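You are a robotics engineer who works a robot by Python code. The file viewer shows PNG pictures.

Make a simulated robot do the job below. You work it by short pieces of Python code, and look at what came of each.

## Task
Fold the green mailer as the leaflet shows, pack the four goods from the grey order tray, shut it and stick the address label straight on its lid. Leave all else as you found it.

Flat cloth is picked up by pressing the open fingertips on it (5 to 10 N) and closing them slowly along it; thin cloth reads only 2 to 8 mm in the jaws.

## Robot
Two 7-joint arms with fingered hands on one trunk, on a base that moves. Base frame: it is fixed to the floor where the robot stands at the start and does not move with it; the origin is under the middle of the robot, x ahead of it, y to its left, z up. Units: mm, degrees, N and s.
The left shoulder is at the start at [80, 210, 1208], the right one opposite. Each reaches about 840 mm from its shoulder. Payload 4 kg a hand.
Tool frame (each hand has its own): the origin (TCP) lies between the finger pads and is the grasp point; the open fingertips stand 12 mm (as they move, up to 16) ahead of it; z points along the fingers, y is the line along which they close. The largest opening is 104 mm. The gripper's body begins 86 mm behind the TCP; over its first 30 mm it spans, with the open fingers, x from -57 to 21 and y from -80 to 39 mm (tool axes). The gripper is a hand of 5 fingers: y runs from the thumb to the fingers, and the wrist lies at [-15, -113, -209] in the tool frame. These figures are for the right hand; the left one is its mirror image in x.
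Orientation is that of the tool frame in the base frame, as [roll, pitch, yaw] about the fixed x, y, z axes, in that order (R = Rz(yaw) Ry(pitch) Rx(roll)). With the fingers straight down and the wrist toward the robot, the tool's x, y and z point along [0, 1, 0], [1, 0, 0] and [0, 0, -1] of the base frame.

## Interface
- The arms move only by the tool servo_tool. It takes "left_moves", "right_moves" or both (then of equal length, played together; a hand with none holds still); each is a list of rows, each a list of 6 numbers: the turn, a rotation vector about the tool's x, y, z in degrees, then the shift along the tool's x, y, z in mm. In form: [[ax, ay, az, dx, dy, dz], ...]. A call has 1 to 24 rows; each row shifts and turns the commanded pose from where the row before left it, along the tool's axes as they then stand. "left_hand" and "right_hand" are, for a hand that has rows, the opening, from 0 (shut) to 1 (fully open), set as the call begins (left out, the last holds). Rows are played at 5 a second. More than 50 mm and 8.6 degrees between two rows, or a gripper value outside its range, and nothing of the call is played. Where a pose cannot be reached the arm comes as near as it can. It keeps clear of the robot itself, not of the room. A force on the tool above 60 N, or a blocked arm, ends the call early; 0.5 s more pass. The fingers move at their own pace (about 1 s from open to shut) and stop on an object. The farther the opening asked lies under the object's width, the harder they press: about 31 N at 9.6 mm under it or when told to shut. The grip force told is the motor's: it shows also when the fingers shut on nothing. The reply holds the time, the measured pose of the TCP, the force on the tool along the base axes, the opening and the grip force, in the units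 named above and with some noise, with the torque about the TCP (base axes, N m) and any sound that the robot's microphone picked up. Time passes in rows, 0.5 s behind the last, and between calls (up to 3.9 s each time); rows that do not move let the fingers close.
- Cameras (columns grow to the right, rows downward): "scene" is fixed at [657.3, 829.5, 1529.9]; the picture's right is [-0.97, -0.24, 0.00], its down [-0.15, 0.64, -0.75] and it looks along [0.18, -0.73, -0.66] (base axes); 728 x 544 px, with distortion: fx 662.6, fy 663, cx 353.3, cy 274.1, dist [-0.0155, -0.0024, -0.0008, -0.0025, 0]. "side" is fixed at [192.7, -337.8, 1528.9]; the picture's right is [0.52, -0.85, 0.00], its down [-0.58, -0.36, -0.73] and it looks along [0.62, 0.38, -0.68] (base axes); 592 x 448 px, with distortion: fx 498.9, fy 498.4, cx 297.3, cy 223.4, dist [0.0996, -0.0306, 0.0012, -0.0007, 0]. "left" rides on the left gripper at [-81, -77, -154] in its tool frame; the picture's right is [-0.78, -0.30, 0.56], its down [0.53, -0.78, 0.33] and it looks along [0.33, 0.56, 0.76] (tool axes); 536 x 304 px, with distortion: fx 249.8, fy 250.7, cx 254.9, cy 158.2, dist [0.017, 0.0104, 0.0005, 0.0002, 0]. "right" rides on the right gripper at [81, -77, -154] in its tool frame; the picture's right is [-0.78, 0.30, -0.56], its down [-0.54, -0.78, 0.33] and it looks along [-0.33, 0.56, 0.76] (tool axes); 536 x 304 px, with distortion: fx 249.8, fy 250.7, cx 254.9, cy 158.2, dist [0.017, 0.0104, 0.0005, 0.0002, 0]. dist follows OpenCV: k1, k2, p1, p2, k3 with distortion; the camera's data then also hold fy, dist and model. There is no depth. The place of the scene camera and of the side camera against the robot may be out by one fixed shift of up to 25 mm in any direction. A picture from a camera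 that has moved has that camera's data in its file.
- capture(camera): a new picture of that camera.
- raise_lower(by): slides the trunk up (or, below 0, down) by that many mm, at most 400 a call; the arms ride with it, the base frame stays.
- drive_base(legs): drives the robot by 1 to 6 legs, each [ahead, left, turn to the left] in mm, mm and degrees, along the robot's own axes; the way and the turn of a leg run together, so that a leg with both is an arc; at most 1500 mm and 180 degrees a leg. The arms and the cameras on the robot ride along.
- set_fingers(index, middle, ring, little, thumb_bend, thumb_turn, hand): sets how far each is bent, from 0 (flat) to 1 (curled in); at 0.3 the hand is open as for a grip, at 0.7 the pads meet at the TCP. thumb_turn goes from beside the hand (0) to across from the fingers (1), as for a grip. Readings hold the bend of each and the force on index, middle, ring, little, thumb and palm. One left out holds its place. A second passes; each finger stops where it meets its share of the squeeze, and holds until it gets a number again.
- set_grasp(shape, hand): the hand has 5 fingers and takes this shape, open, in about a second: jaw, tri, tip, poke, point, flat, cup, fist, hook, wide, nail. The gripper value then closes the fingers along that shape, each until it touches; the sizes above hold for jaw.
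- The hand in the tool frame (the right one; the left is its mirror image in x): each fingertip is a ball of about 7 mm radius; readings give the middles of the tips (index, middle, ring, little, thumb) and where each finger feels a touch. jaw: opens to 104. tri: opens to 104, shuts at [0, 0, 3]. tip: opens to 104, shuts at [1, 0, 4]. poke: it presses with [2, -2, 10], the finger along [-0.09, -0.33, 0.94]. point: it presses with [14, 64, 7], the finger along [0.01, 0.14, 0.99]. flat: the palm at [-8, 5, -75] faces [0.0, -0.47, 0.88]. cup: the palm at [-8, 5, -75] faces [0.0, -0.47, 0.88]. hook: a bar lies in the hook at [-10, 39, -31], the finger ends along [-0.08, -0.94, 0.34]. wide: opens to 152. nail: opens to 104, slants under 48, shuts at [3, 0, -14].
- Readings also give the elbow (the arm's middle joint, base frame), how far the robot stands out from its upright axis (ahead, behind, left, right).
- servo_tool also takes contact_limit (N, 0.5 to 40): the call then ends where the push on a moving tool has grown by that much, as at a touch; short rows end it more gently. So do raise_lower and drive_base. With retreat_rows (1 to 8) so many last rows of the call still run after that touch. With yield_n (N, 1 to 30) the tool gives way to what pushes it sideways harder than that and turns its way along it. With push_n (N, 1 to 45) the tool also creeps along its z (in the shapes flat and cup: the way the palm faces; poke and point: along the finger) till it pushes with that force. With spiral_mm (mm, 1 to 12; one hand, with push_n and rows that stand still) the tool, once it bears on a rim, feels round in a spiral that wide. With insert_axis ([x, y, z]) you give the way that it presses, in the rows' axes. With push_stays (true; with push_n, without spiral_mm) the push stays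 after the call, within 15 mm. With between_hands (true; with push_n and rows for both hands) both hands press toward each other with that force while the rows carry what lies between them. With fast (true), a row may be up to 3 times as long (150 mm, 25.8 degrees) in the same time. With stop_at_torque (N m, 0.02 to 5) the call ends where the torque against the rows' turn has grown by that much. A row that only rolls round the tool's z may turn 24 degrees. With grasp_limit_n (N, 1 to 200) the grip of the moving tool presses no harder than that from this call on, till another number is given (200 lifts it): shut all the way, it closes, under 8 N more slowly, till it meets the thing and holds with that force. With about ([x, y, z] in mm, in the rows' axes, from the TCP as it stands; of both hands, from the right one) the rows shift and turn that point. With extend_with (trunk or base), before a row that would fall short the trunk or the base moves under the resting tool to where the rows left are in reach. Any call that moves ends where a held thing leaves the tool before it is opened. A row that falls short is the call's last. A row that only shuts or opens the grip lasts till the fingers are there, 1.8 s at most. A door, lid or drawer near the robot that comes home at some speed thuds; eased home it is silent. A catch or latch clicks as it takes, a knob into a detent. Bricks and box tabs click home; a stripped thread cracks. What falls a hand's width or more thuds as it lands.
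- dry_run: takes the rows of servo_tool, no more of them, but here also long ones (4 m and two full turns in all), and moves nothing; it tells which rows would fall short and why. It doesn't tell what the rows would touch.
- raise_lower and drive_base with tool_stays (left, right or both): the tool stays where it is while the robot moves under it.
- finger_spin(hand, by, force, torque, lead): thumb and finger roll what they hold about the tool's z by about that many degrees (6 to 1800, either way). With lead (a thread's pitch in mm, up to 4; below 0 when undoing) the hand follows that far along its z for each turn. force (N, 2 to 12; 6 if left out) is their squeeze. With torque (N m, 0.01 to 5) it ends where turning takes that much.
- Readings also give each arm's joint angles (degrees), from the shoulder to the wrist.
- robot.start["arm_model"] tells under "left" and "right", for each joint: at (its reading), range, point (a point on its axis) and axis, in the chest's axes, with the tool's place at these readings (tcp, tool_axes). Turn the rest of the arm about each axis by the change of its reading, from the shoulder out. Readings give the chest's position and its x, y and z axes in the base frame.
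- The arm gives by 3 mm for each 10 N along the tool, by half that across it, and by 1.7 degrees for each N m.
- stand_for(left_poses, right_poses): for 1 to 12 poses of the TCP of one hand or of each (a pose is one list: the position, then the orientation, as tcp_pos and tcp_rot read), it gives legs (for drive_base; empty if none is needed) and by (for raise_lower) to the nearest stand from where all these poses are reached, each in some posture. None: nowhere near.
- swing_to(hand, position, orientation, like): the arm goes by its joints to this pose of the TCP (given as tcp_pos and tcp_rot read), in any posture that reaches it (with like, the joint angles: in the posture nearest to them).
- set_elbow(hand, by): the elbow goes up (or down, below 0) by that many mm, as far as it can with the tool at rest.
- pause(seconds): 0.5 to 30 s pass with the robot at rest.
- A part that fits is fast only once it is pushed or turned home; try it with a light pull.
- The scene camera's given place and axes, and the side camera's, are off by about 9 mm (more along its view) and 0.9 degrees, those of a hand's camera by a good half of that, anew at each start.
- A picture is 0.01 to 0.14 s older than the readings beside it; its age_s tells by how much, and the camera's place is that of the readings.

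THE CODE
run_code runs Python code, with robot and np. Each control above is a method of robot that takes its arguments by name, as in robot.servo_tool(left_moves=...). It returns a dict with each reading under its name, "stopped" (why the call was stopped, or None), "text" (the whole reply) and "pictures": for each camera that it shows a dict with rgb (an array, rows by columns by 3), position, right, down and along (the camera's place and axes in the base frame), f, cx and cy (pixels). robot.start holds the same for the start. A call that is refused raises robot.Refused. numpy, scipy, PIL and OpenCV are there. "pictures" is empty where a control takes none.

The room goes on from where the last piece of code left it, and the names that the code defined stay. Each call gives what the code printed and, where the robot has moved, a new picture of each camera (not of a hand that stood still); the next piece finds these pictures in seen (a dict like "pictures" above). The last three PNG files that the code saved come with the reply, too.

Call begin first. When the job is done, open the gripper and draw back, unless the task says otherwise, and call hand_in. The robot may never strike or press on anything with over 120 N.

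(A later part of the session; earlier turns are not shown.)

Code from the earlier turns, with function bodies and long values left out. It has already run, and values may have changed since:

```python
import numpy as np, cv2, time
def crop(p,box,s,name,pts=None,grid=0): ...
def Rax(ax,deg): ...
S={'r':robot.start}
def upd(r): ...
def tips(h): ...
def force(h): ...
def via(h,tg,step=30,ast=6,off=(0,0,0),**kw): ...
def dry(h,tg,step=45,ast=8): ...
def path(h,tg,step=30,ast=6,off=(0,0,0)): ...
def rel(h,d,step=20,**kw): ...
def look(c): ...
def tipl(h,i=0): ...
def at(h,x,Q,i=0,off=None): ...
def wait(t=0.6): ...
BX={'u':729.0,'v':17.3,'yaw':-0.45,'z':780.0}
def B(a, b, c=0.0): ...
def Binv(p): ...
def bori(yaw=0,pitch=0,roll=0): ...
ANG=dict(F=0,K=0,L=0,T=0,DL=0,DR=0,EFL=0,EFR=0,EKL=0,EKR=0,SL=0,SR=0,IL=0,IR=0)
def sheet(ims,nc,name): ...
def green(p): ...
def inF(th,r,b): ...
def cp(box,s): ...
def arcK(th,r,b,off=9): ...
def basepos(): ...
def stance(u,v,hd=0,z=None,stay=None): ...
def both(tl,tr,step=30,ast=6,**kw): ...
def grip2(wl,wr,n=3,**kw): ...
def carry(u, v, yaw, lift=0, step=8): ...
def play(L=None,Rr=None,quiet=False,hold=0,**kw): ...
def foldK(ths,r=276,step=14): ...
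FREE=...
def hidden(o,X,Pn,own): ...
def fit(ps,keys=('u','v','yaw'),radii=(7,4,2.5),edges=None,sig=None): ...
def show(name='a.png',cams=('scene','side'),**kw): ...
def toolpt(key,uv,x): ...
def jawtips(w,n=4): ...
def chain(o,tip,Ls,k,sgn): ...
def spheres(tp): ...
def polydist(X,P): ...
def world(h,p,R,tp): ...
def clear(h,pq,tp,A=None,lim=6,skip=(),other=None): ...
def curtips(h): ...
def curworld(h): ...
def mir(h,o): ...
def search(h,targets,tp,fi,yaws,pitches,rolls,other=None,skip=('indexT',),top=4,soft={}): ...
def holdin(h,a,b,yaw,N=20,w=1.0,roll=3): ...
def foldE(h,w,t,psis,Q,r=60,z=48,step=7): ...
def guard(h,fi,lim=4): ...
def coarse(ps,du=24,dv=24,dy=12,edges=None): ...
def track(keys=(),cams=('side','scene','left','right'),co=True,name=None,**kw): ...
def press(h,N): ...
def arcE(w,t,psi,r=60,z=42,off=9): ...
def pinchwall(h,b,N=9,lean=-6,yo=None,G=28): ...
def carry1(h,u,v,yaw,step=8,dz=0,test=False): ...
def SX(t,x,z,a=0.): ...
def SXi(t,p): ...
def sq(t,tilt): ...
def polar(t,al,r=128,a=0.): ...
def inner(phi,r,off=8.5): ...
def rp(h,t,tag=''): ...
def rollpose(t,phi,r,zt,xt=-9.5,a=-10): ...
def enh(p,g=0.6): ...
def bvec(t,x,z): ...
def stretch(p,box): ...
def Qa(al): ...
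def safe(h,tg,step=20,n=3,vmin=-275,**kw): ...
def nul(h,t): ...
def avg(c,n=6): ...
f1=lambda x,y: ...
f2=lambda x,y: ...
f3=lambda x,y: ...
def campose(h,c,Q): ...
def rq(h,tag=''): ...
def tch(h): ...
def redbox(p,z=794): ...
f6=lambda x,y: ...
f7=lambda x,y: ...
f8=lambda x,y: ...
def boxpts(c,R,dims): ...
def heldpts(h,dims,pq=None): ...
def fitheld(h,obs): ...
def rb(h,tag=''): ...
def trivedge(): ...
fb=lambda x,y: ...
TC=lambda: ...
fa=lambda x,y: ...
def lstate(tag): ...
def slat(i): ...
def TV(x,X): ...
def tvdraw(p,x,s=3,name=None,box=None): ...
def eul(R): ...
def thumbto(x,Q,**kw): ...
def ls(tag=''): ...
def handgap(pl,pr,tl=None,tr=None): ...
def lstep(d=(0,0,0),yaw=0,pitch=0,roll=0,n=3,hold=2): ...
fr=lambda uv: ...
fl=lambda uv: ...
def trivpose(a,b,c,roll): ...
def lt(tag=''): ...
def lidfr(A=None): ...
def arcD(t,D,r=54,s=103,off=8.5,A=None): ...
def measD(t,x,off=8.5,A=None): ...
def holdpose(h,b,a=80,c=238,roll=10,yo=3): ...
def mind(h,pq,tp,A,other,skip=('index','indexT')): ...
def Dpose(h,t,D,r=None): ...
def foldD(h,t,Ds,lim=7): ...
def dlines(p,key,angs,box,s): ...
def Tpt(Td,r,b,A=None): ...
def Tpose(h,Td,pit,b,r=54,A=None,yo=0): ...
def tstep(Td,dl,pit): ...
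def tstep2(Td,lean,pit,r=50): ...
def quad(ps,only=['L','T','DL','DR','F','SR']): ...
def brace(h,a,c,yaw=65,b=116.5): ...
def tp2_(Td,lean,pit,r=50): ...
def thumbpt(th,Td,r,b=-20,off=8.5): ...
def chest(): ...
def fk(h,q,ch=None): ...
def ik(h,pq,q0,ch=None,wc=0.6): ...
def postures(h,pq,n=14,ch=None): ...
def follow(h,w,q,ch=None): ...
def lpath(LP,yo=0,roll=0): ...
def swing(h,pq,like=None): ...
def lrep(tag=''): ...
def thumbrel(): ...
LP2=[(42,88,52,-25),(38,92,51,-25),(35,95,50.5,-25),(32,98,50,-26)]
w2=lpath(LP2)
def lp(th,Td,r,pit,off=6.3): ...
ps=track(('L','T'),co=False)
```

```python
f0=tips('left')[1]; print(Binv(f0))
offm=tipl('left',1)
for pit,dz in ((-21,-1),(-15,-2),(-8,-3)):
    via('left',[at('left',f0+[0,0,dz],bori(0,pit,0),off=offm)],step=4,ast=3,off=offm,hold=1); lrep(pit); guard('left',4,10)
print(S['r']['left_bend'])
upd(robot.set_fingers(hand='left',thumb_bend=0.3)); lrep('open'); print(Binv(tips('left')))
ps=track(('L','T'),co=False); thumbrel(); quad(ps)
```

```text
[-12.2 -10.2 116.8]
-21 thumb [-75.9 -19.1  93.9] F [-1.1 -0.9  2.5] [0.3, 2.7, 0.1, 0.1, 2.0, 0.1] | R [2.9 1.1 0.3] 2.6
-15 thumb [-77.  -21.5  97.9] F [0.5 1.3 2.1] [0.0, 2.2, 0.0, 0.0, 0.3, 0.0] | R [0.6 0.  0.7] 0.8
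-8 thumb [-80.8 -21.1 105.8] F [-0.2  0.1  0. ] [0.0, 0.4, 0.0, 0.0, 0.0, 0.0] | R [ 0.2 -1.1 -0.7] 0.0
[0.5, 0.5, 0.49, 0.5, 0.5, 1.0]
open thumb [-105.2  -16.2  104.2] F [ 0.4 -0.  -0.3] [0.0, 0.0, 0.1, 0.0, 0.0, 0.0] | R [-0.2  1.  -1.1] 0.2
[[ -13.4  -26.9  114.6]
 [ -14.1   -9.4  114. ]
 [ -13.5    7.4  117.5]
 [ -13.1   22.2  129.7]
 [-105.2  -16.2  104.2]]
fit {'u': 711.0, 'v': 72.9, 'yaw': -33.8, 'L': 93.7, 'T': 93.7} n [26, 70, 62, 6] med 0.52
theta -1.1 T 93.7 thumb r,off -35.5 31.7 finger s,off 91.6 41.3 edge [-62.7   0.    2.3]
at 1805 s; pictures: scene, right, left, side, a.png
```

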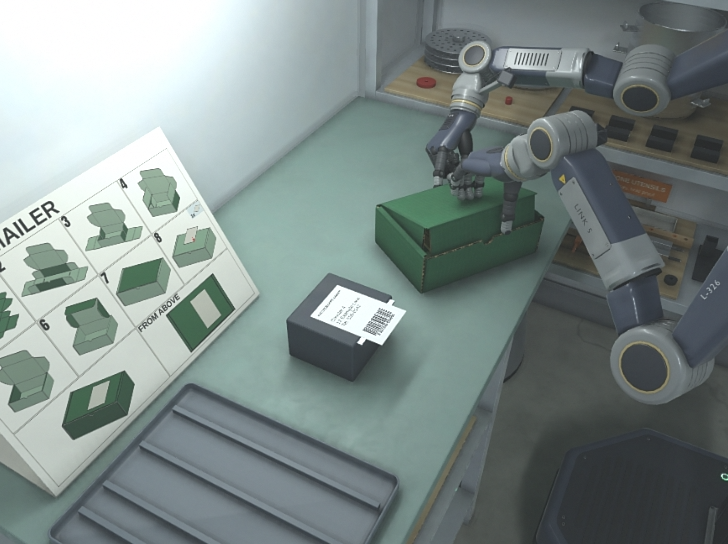

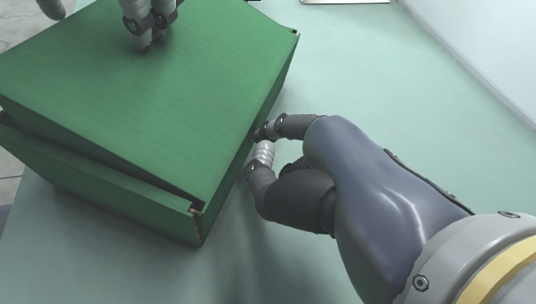

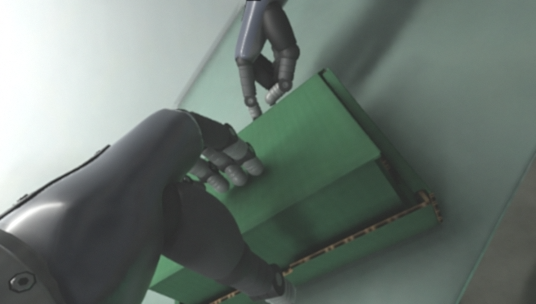

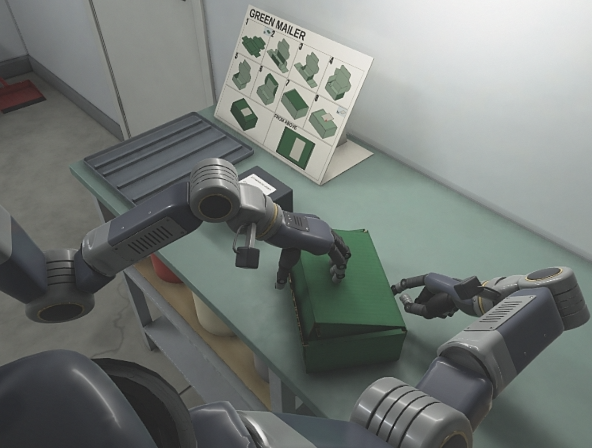

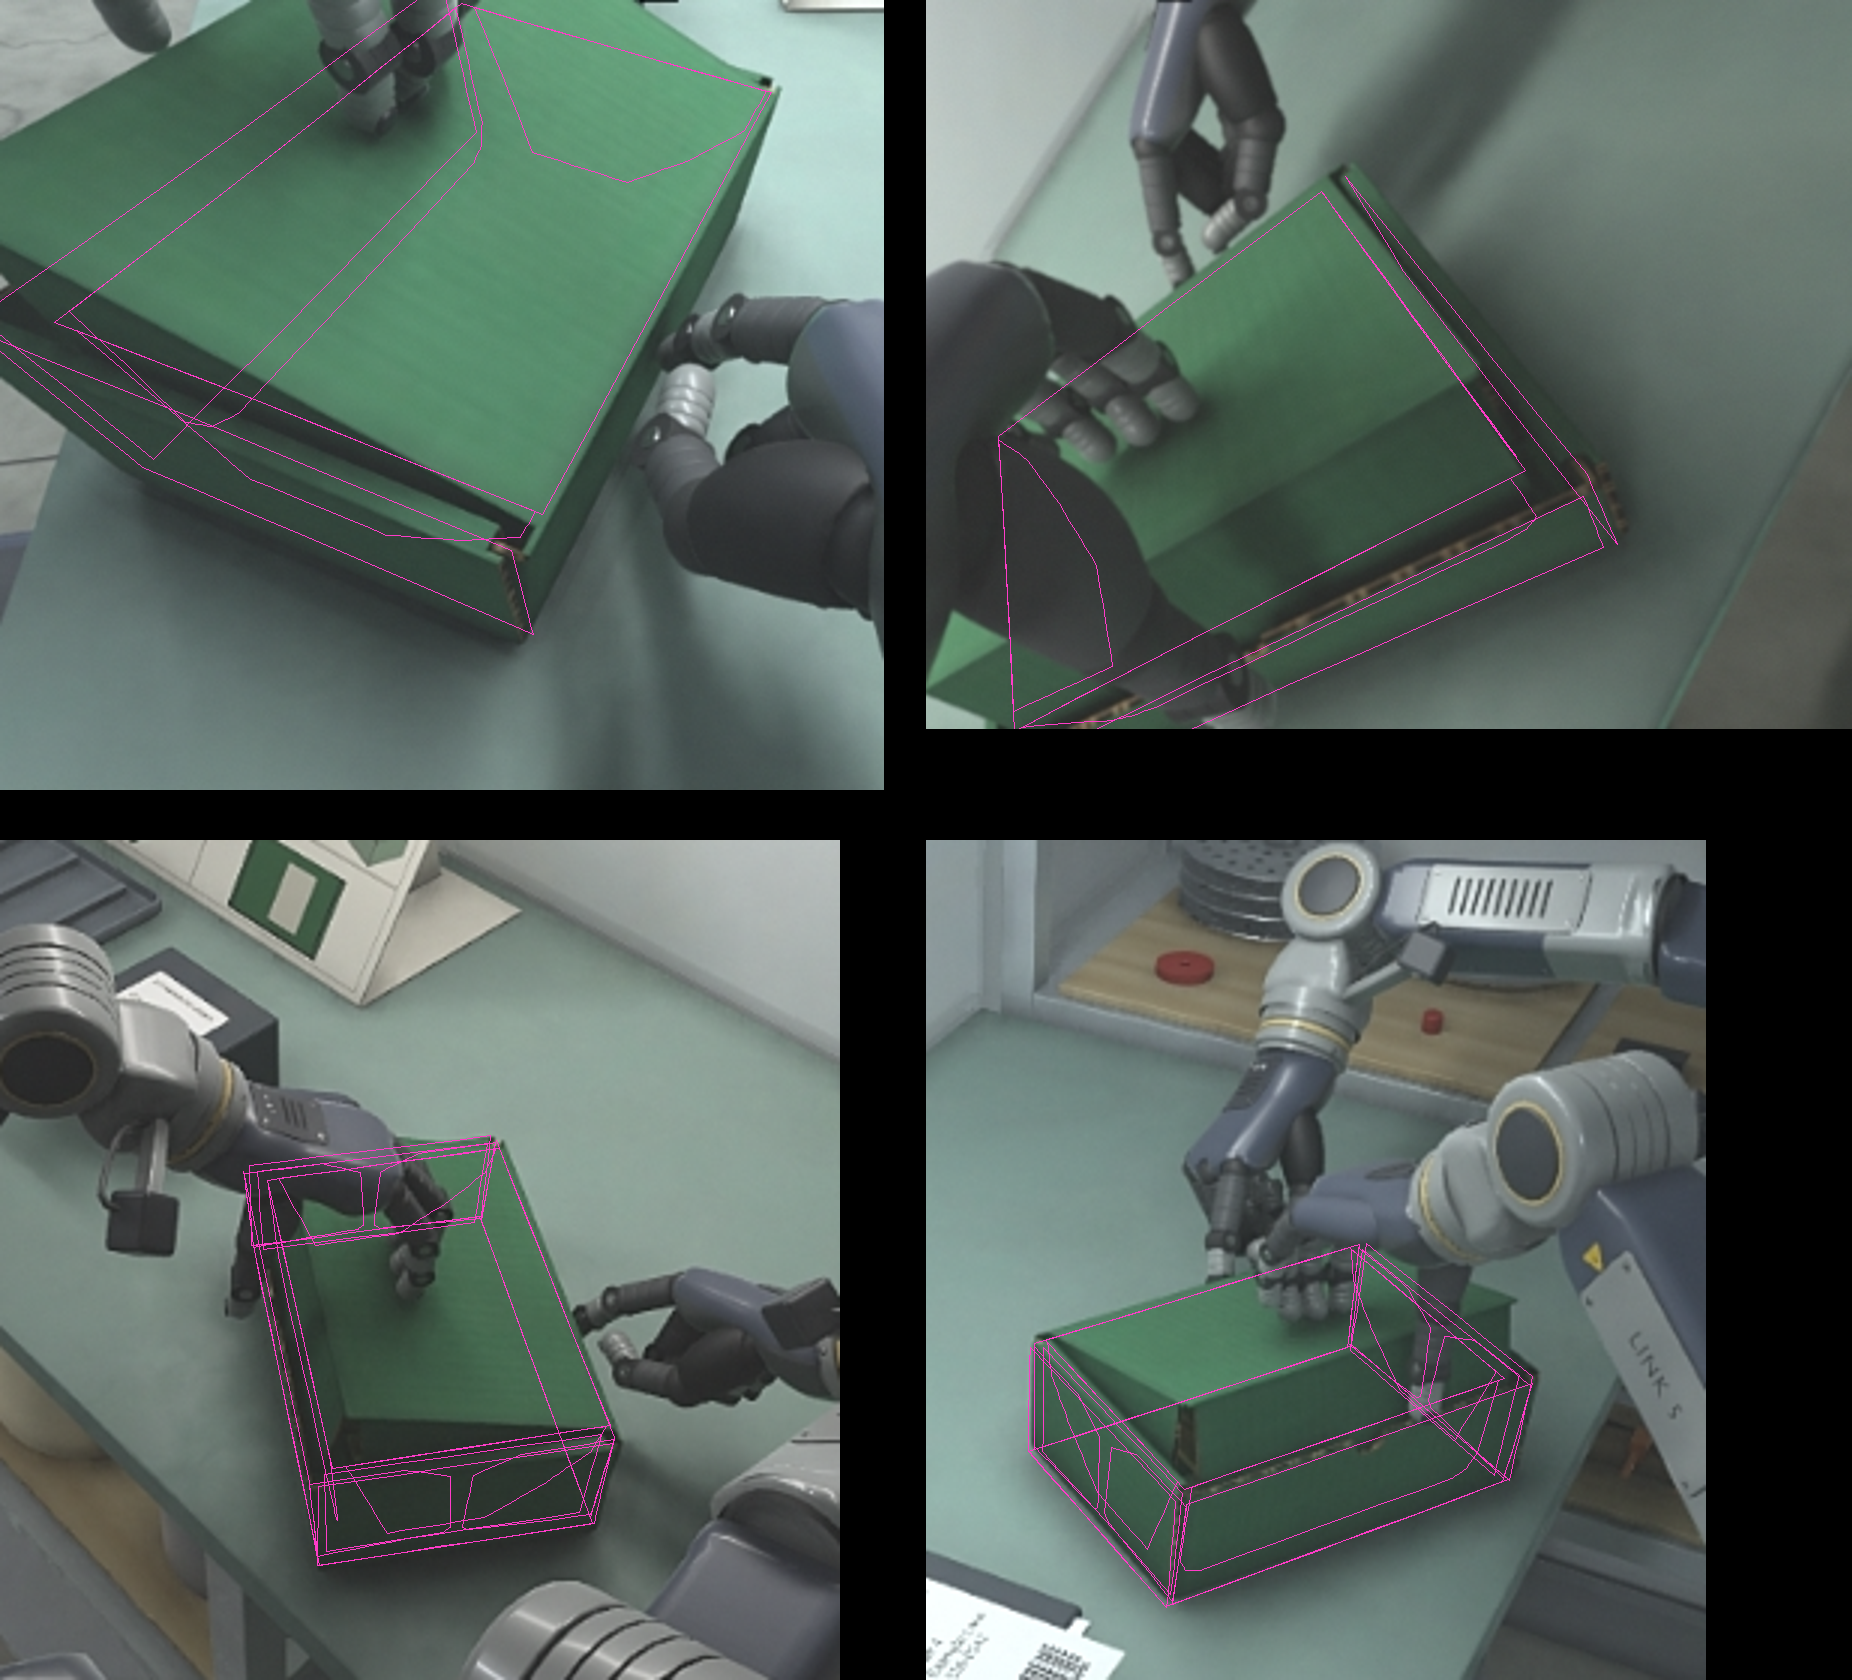

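```python
BX.update(u=711.4,v=69.5,yaw=-34.4); ANG.update(L=74,T=95)
offm=tipl('left',1)
def fpt(th,s=102,b=-10,off=8.5):
    o,d2,n2=lidfr({'L':180-th-ANG['K']}); return B(*(o+s*d2-off*n2+[0,b,0]))
for th in (16,13,10,7,4,2,0,-1.5):
    via('left',[at('left',fpt(th),bori(0,-6,0),off=offm)],step=3,off=offm,hold=1)
    print(th,Binv(tips('left')[1]),force('left')@Rax('z',BX['yaw']),S['r']['left_finger forces'],S['r']['right_finger forces'][0])
    if sum(S['r']['left_finger forces'])>9: break
ps=[look(c) for c in ('side','scene','left','right')]
sheet([crop(ps[3],(0,0,340,304),2.6,None),crop(ps[2],(150,0,536,304),2.4,None),crop(ps[0],(260,210,440,390),4.6,None),crop(ps[1],(360,110,560,310),4.2,None)],2,'a.png')
```

```text
16 [-13.7  -9.3 114. ] [0.7 1.3 3.5] [0.1, 2.7, 0.0, 0.0, 0.0, 0.0] 0.1
13 [-15.9 -10.4 107. ] [0.4 0.  2.1] [0.1, 2.0, 0.0, 0.0, 0.0, 0.0] 0.1
10 [-16.8 -10.4  99.9] [ 2.6 -0.2  1.4] [0.3, 1.3, 0.1, 0.0, 0.0, 0.0] 0.1
7 [-19.1  -9.6  96.2] [ 0.  -0.3  2.1] [0.1, 1.6, 0.0, 0.1, 0.0, 0.0] 0.1
4 [-20.9 -10.1  90.5] [ 1.2 -0.4  1.5] [1.3, 0.7, 0.1, 0.1, 0.0, 0.0] 0.2
2 [-22.  -10.8  86.6] [-0.3 -0.1  1.8] [1.5, 0.1, 0.1, 0.1, 0.0, 0.0] 0.4
0 [-23.3  -9.7  82.1] [ 0.7 -1.2  2.2] [1.7, 0.0, 0.0, 0.0, 0.0, 0.1] 0.1
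-1.5 [-19.8 -10.4  84.6] [-1.2 -0.6  5.2] [4.4, 0.2, 0.1, 0.0, 0.0, 0.0] 0.2
at 1811 s; pictures: scene, left, side, a.png
```

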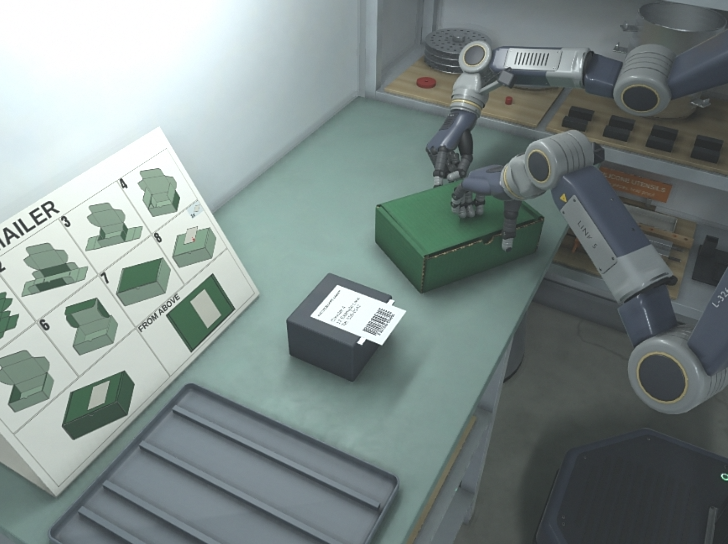

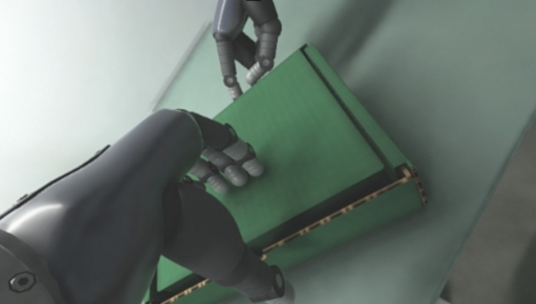

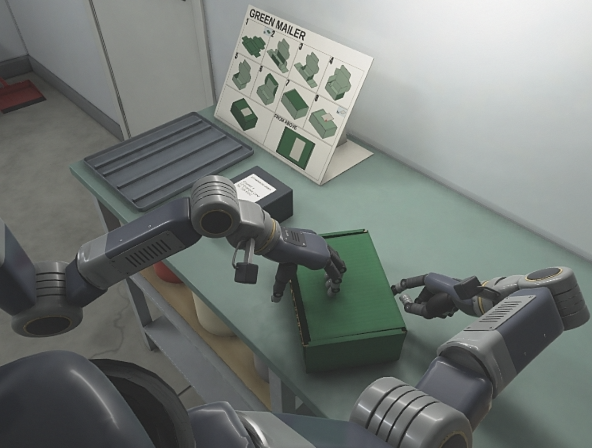

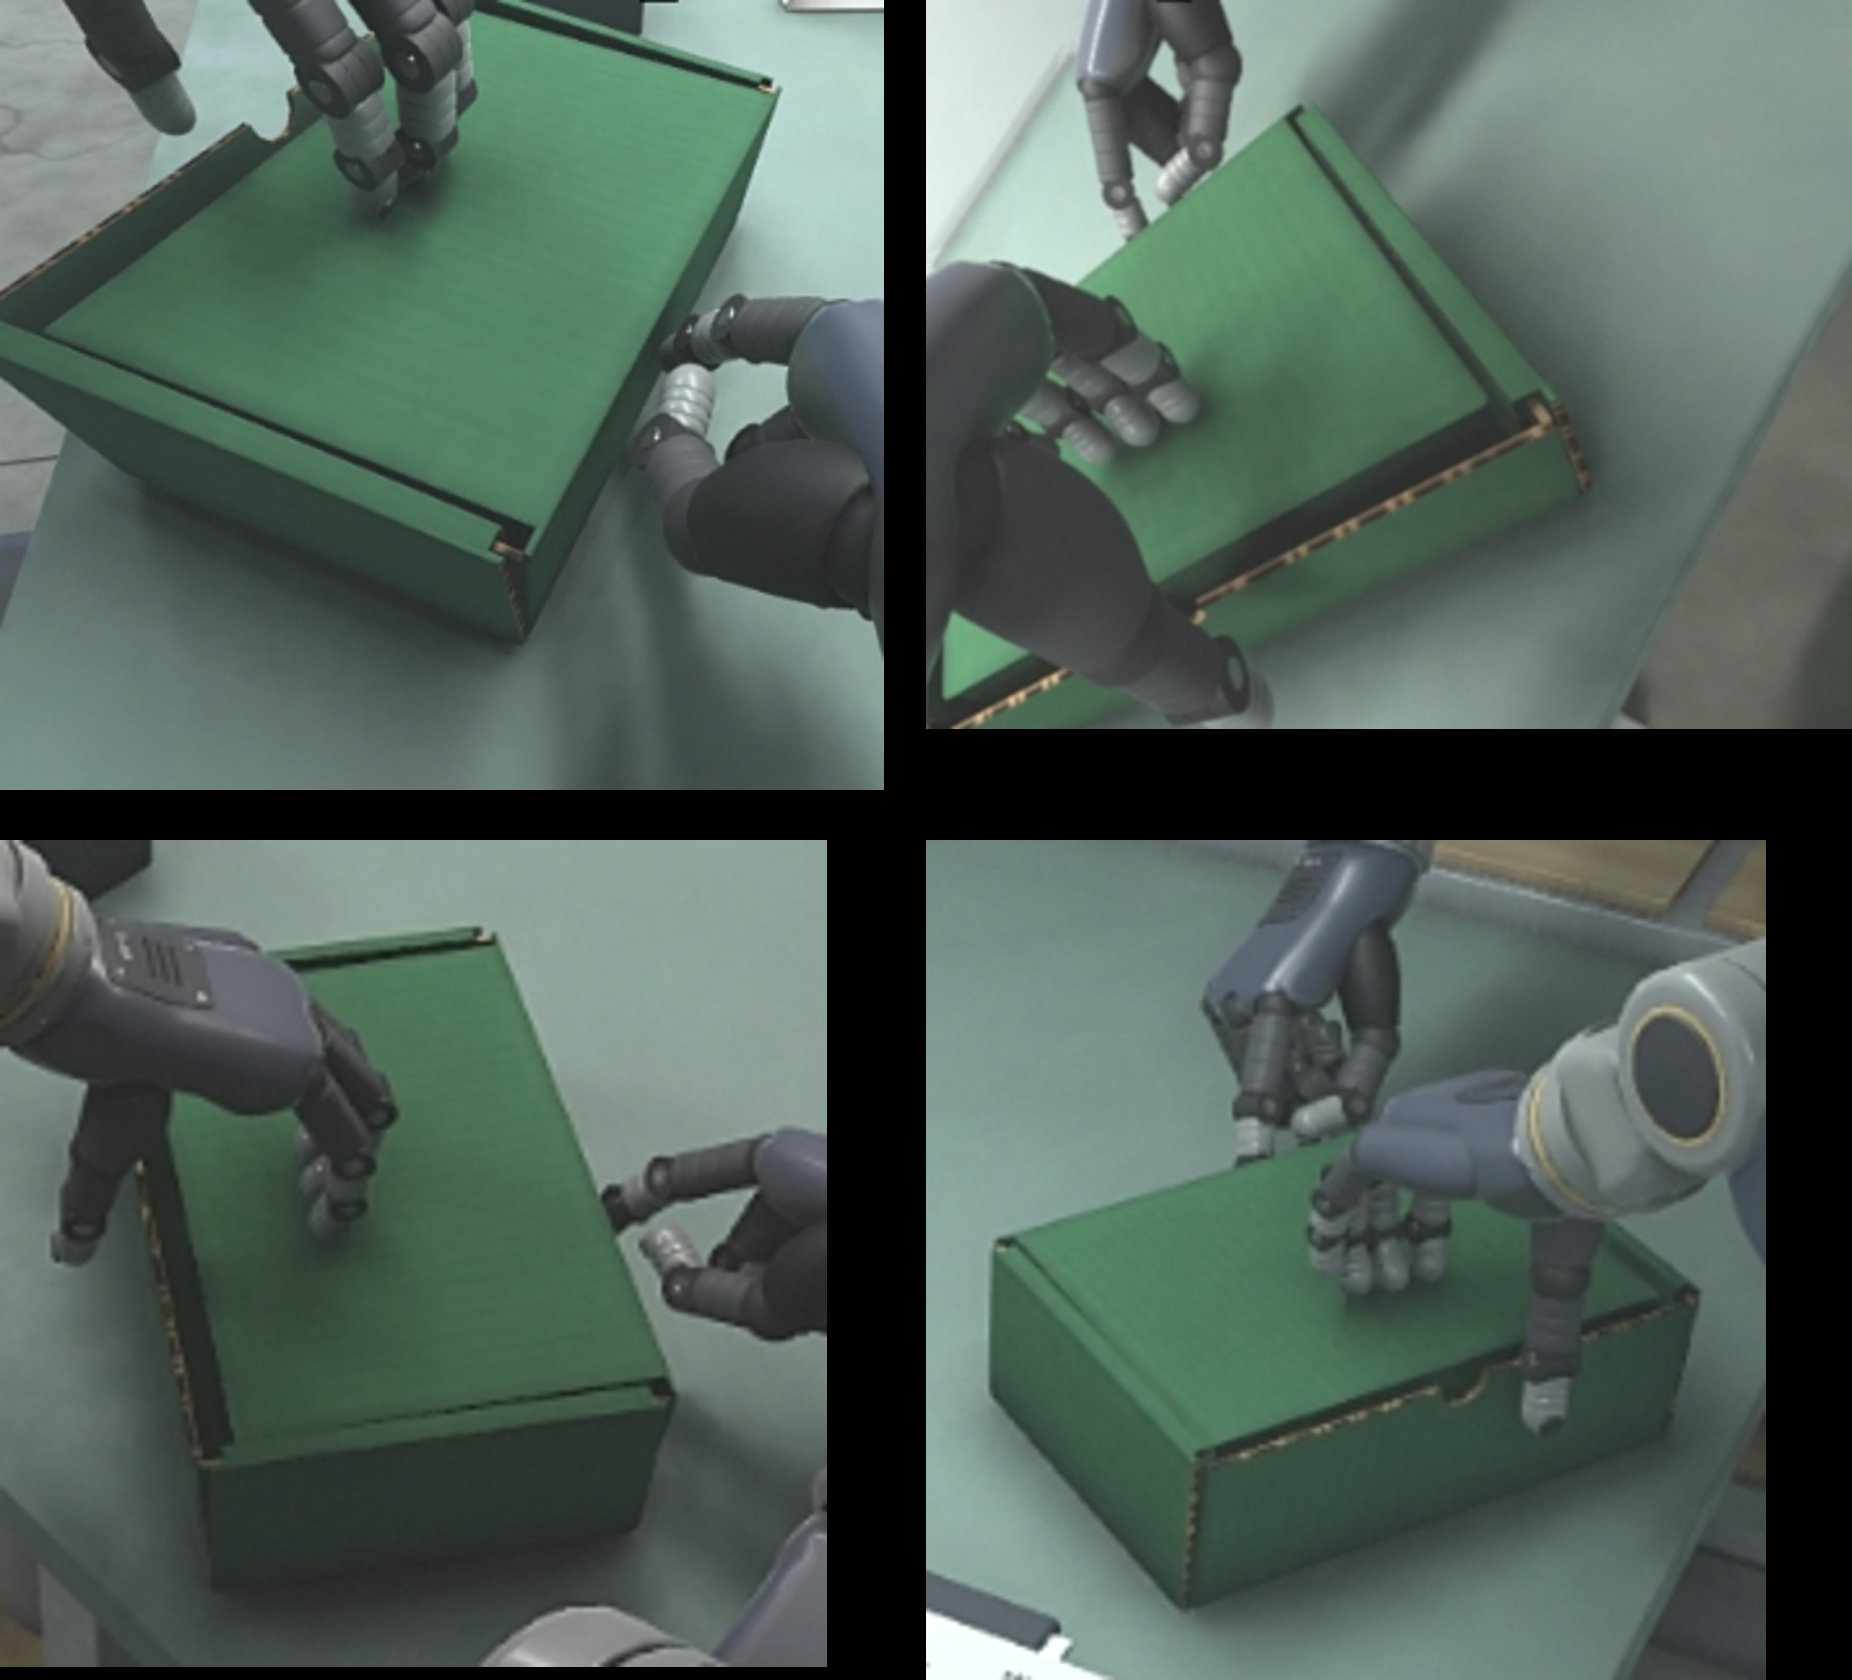

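```python
wait(2)
rel('left',(0,0,12),step=4); lrep()
via('left',[(B(-120,10,190),bori(0,-6,0))],step=15)
wait(3)
ANG.update(L=180-ANG['K'],T=86)
ps=[avg(c,3) for c in ('side','scene','left','right')]
sheet([crop(ps[3],(0,0,340,304),2.6,None),crop(ps[2],(150,0,536,304),2.4,None),crop(ps[0],(260,210,440,390),4.6,None),crop(ps[1],(360,110,560,310),4.2,None)],2,'b.png')
print(FREE)
quad(ps,only=['L','F','SR','K','SL'])
```

```text
thumb [-111.6  -17.3   85.3] F [0.2 0.9 0.1] [0.1, 0.0, 0.0, 0.0, 0.0, 0.1] | R [ 0.  -0.3 -0.3] 0.0
{'base': [], 'F': [1], 'K': [], 'L': [], 'T': [0, 1, 2, 3, 4, 5, 6], 'DL': [1, 2, 3, 4], 'DR': [1, 2, 3, 4], 'EFL': [2, 3, 4], 'EFR': [2, 3, 4], 'EKL': [2, 3, 4], 'EKR': [2, 3, 4], 'SL': [0, 2], 'SR': [0, 2], 'IL': [0, 1, 2], 'IR': [0, 1, 2]}
at 1819 s; pictures: scene, left, side, b.png, a.png
```

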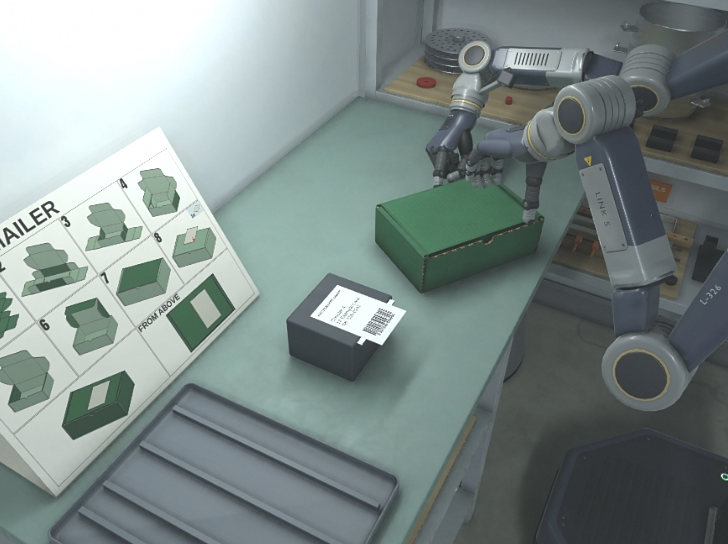

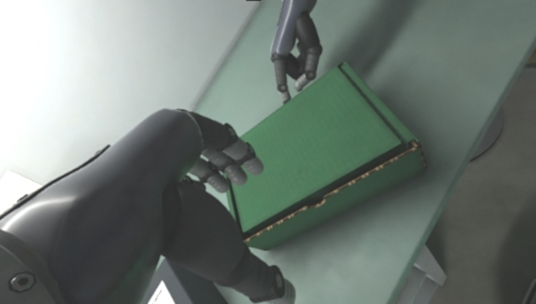

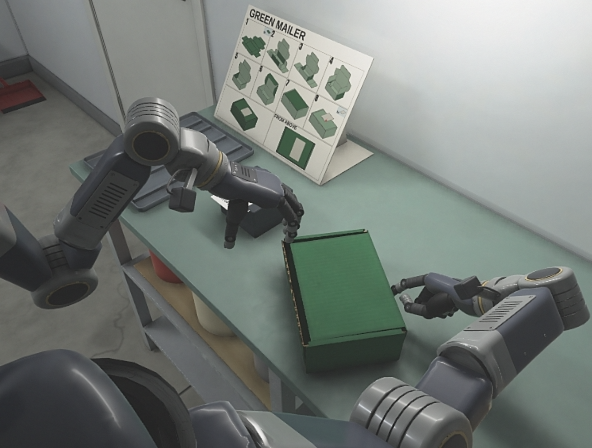

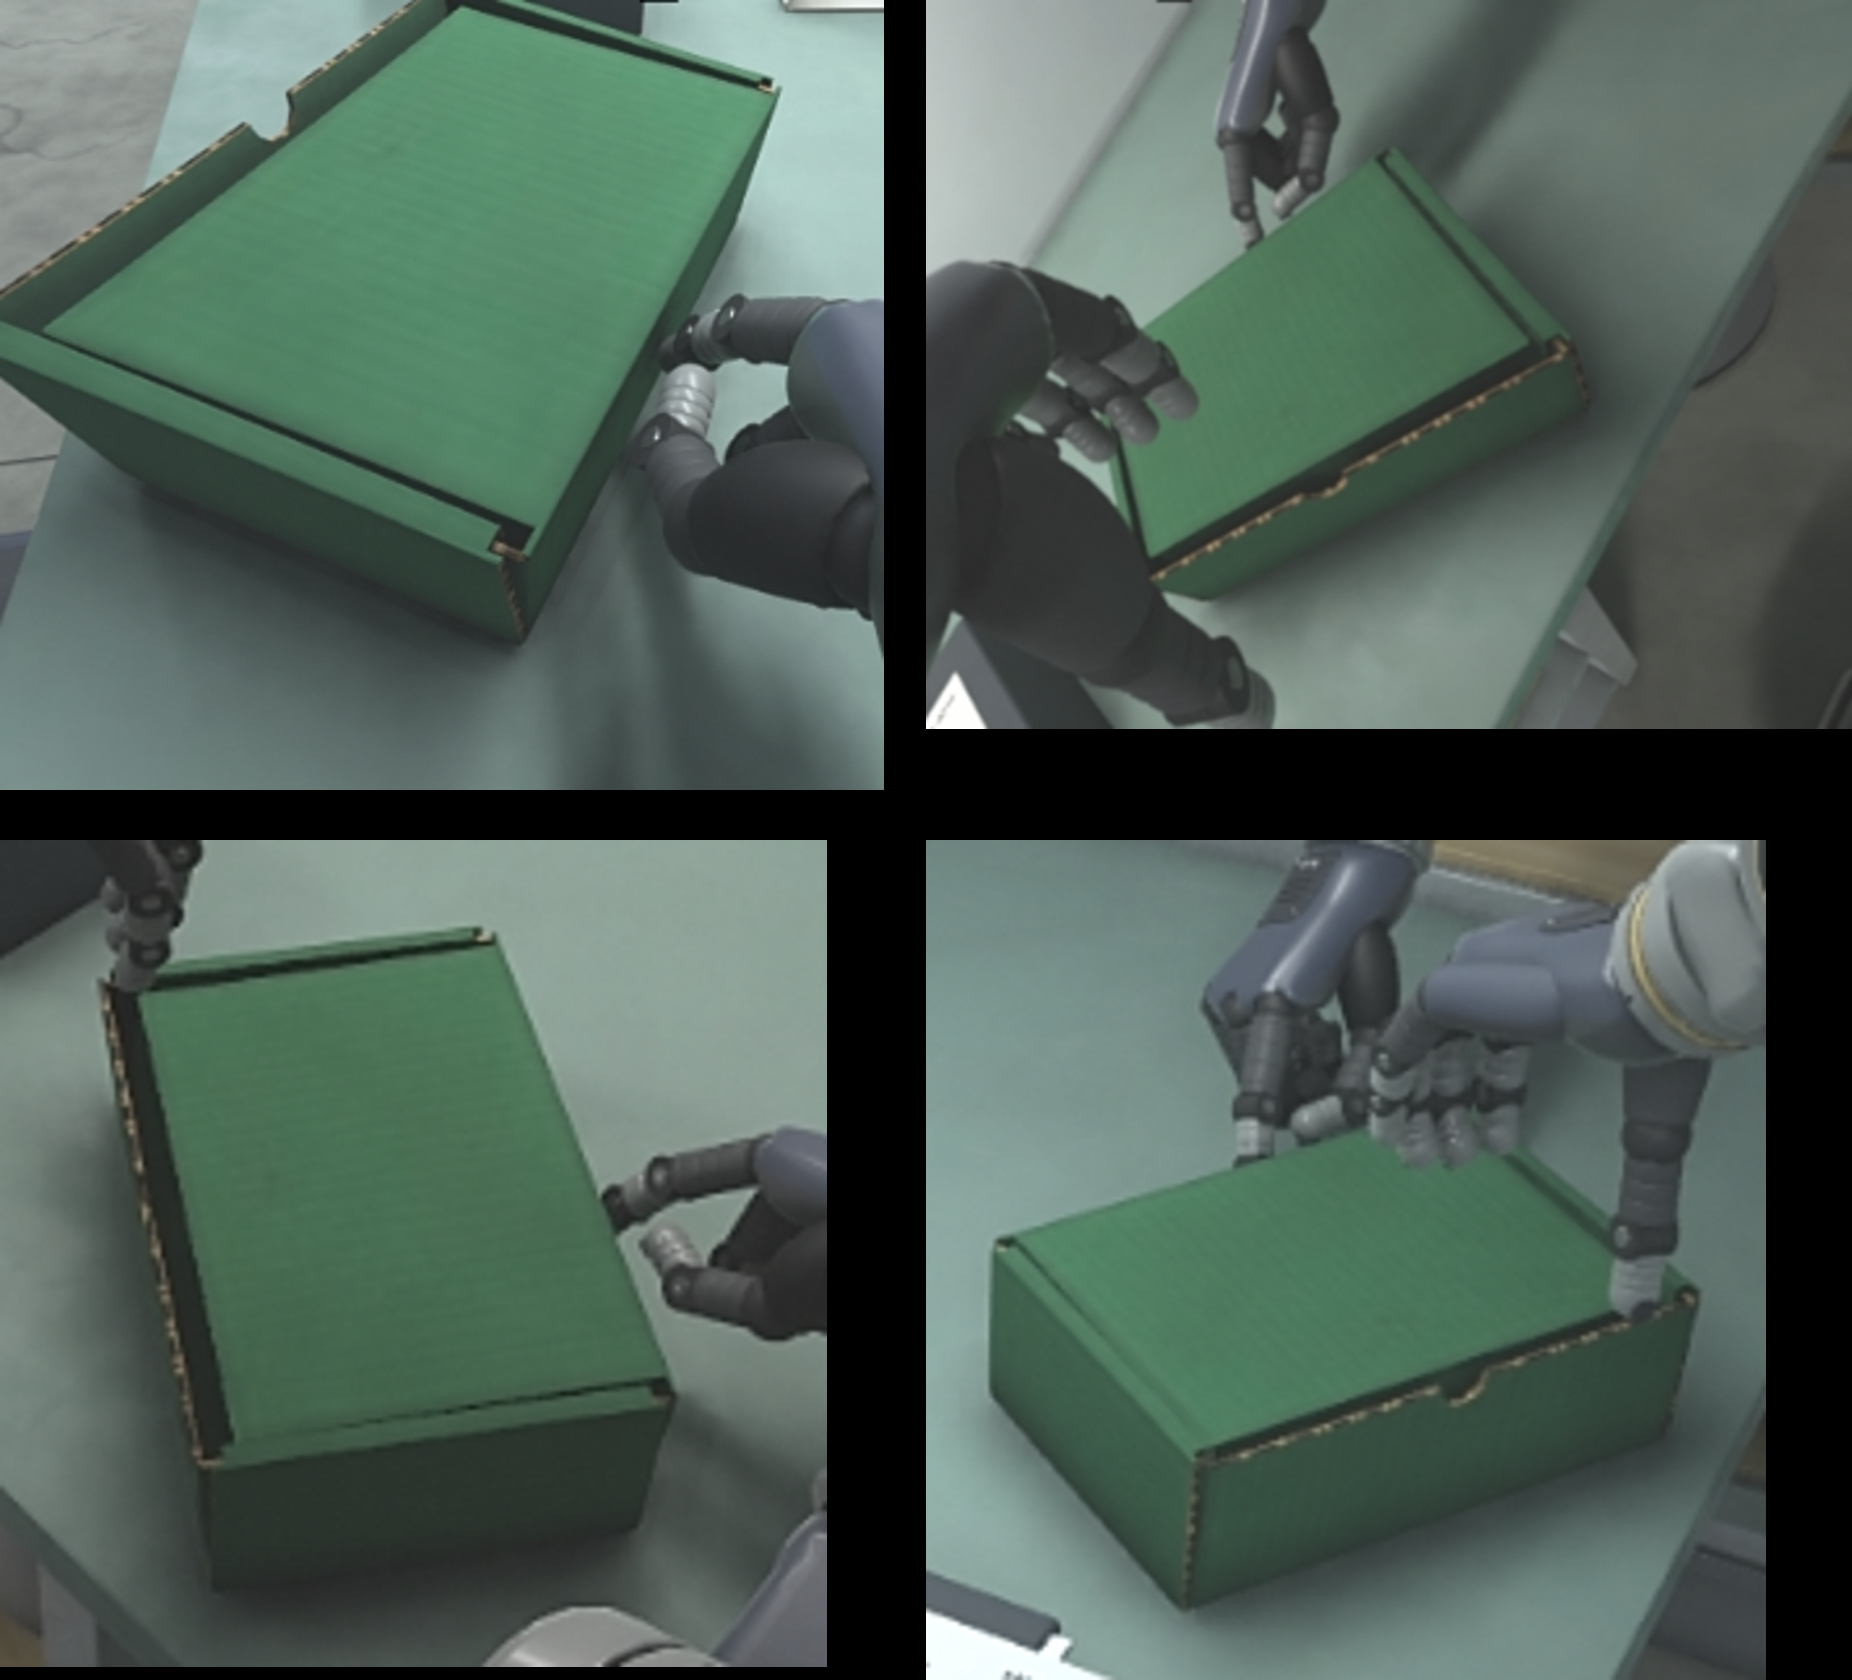

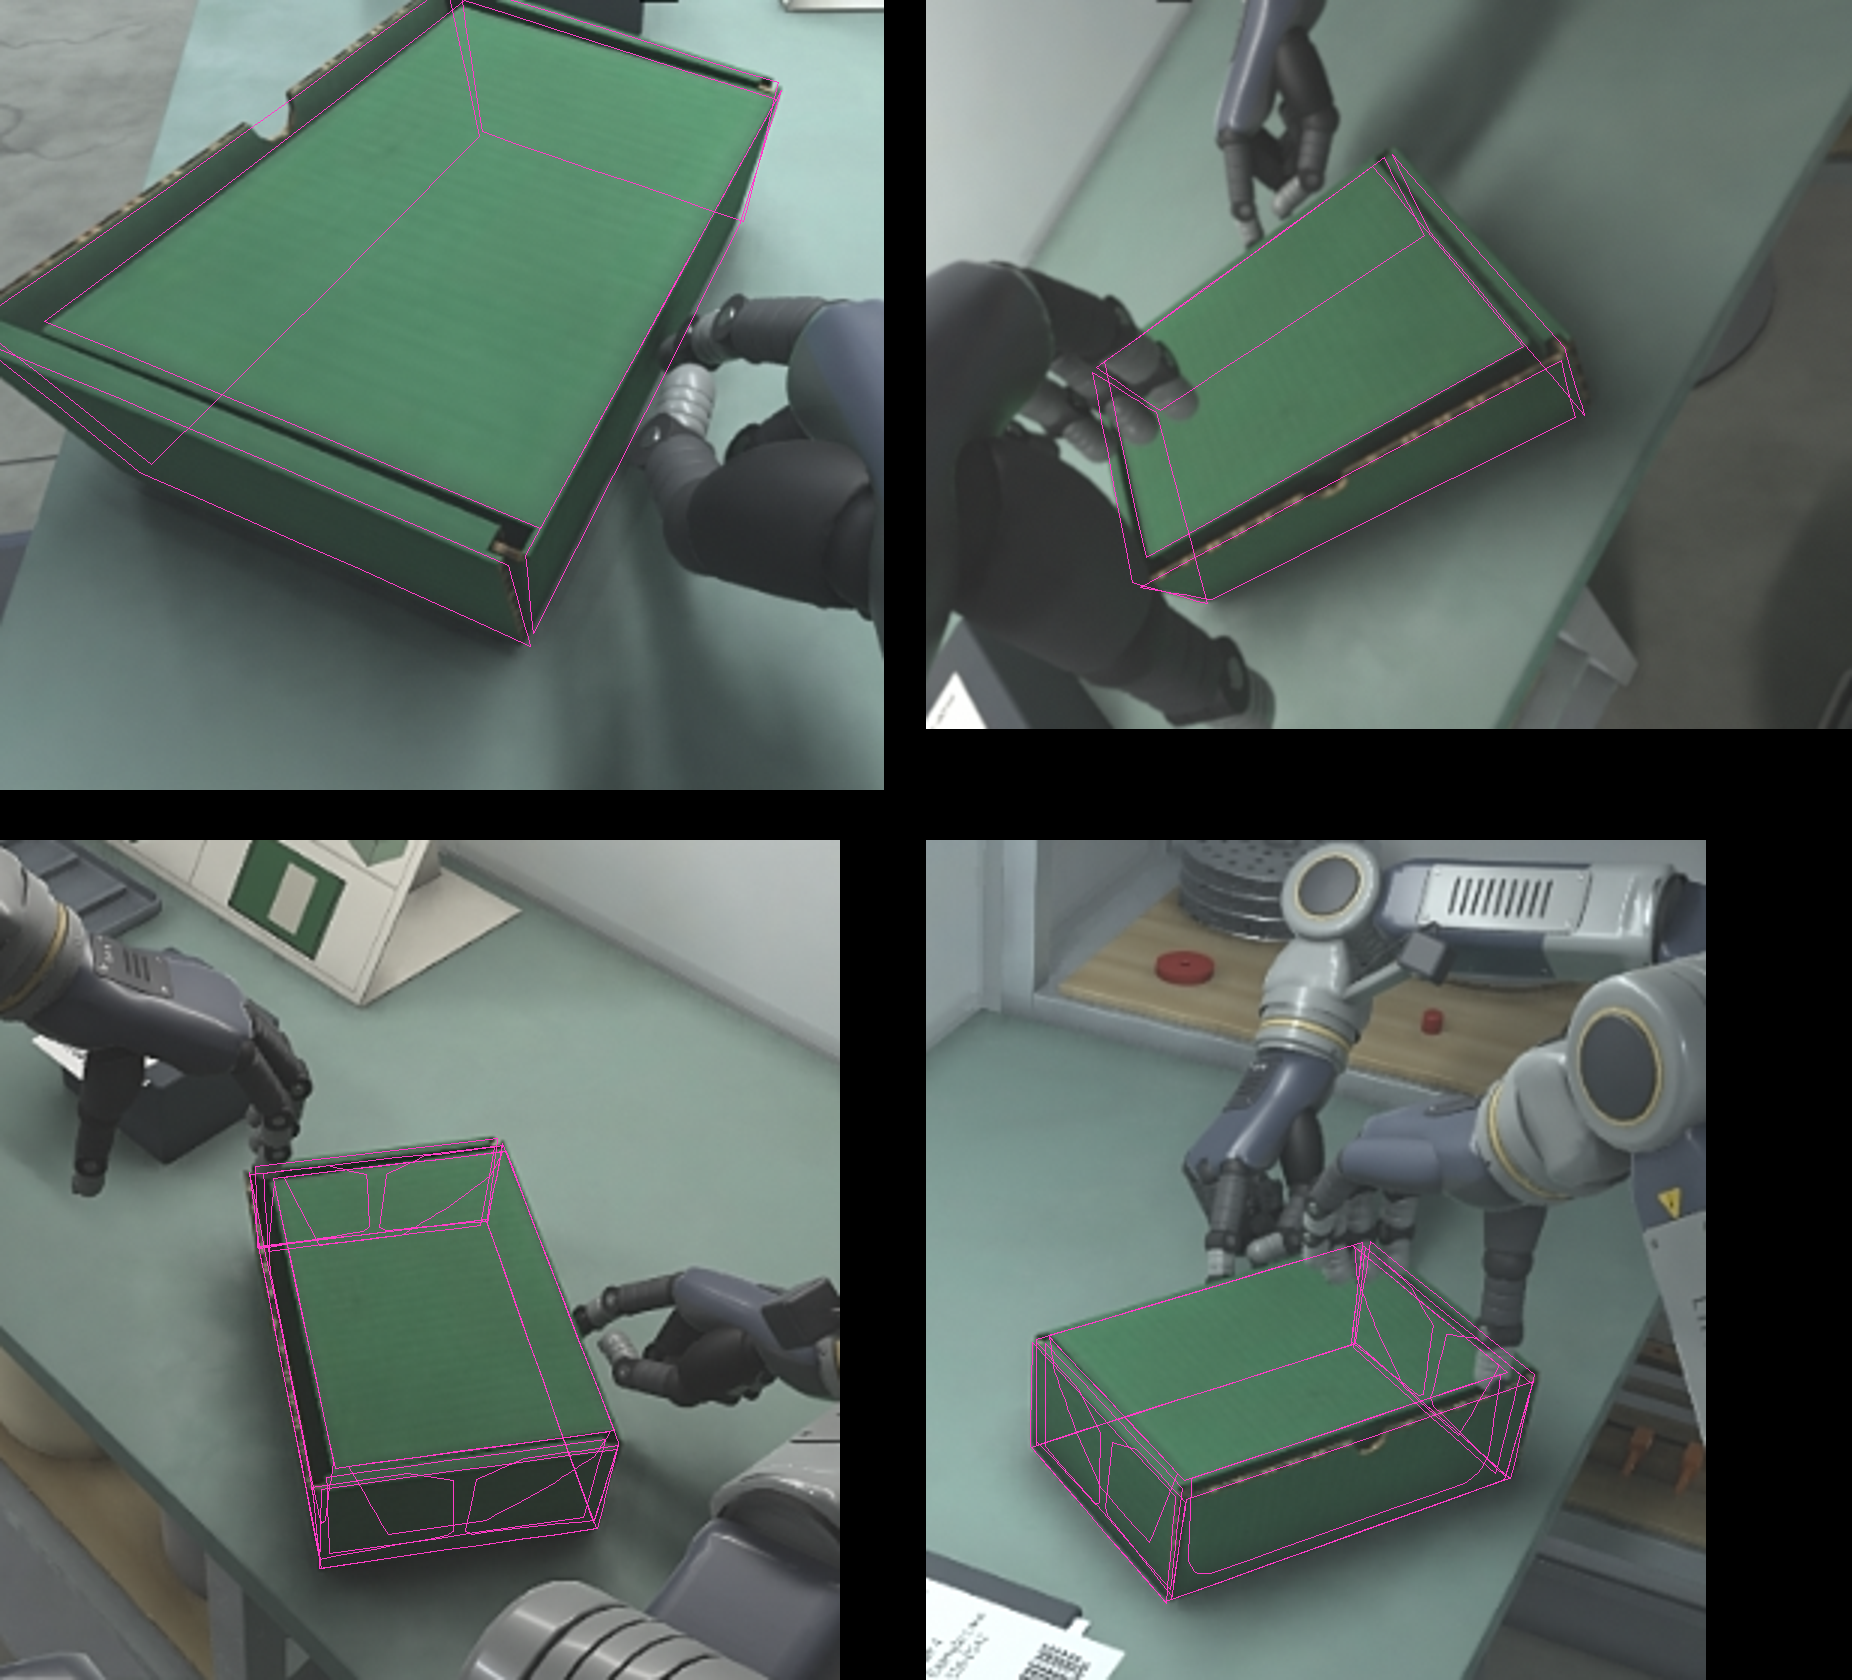

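```python
BX.update(u=710.6,v=70.3,yaw=-34.6); ANG.update(K=86.3,L=94.7,F=85.3)
print(Binv(tips('right')[0]))
rel('right',(0,0,7),step=4)
Q=bori(0,-33,0); offt=tipl('left',4)
tg=[at('left',B(-120,-20,100),Q,off=offt),at('left',B(-100,-20,56),Q,off=offt),at('left',B(-92,-20,56),Q,off=offt)]
bad={}
for pq in path('left',tg,15,5):
    for k,v in clear('left',pq,curtips('left'),lim=6,other=curworld('right')).items(): bad[k]=min(bad.get(k,99),v)
print(bad,dry('left',tg).split('\n')[0])
assert min(list(bad.values())+[9])>-1
via('left',tg,step=14,hold=1); lrep()
for a in np.arange(-89,-68,2.5):
    via('left',[at('left',B(a,-20,56),Q,off=offt)],step=3,hold=2); lrep(a)
    if S['r']['left_finger forces'][4]>6.5: break
ps=[look(c) for c in ('side','scene','left','right')]
sheet([crop(ps[3],(0,0,340,304),2.6,None),crop(ps[2],(150,0,536,304),2.4,None),crop(ps[0],(260,210,440,390),4.6,None),crop(ps[1],(360,110,560,310),4.2,None)],2,'b.png')
```

```text
[ 88.5 -19.2  49. ]
{'thumb-F': 2, 'thumbT-F': 2} every row is in reach
 thumb [-93.3 -18.1  54.5] F [ 0.3 -0.4 -0.3] [0.0, 0.1, 0.0, 0.0, 0.0, 0.0] | R [-0.5  0.4 -0.6] 0.0
-89.0 thumb [-88.9 -19.4  55.8] F [-0.8 -0.5 -0.7] [0.0, 0.0, 0.1, 0.0, 1.6, 0.1] | R [ 1.5 -0.5  0.2] 0.9
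-86.5 thumb [-86.4 -20.4  56.8] F [-3.5 -1.2 -1.1] [0.0, 0.0, 0.1, 0.1, 3.1, 0.1] | R [ 3.2  1.6 -0.3] 3.0
-84.0 thumb [-87.9 -18.1  57.2] F [-2.7  0.4 -0.4] [0.1, 0.0, 0.1, 0.0, 3.1, 0.1] | R [ 3.3 -0.3 -1.1] 2.8
-81.5 thumb [-84.4 -14.1  55. ] F [-3.5  0.6 -1. ] [0.0, 0.0, 0.1, 0.0, 3.9, 0.1] | R [ 3.2 -0.4  0.5] 3.4
-79.0 thumb [-80.3 -17.2  57.1] F [-2.6  0.1 -0.6] [0.0, 0.0, 0.1, 0.0, 2.7, 0.0] | R [ 4.6 -0.1  0.6] 3.2
-76.5 thumb [-81.6 -18.2  57.5] F [-2.6  0.8  1.5] [0.0, 0.0, 0.0, 0.0, 2.6, 0.1] | R [ 2.7  0.6 -0.5] 3.2
-74.0 thumb [-77.1 -17.9  56. ] F [-5.   0.1  1.8] [0.0, 0.0, 0.0, 0.0, 4.8, 0.0] | R [4.8 0.4 0.8] 4.6
-71.5 thumb [-77.3 -20.   56.5] F [-4.9 -0.2  0.7] [0.0, 0.0, 0.1, 0.0, 4.7, 0.0] | R [ 4.9  1.  -2. ] 4.0
-69.0 thumb [-74.2 -16.5  57.5] F [-7.9 -1.1  0.7] [0.0, 0.0, 0.0, 0.1, 7.0, 0.0] | R [ 5.9  0.1 -0.7] 6.4
at 1833 s; pictures: scene, right, left, side, b.png
```

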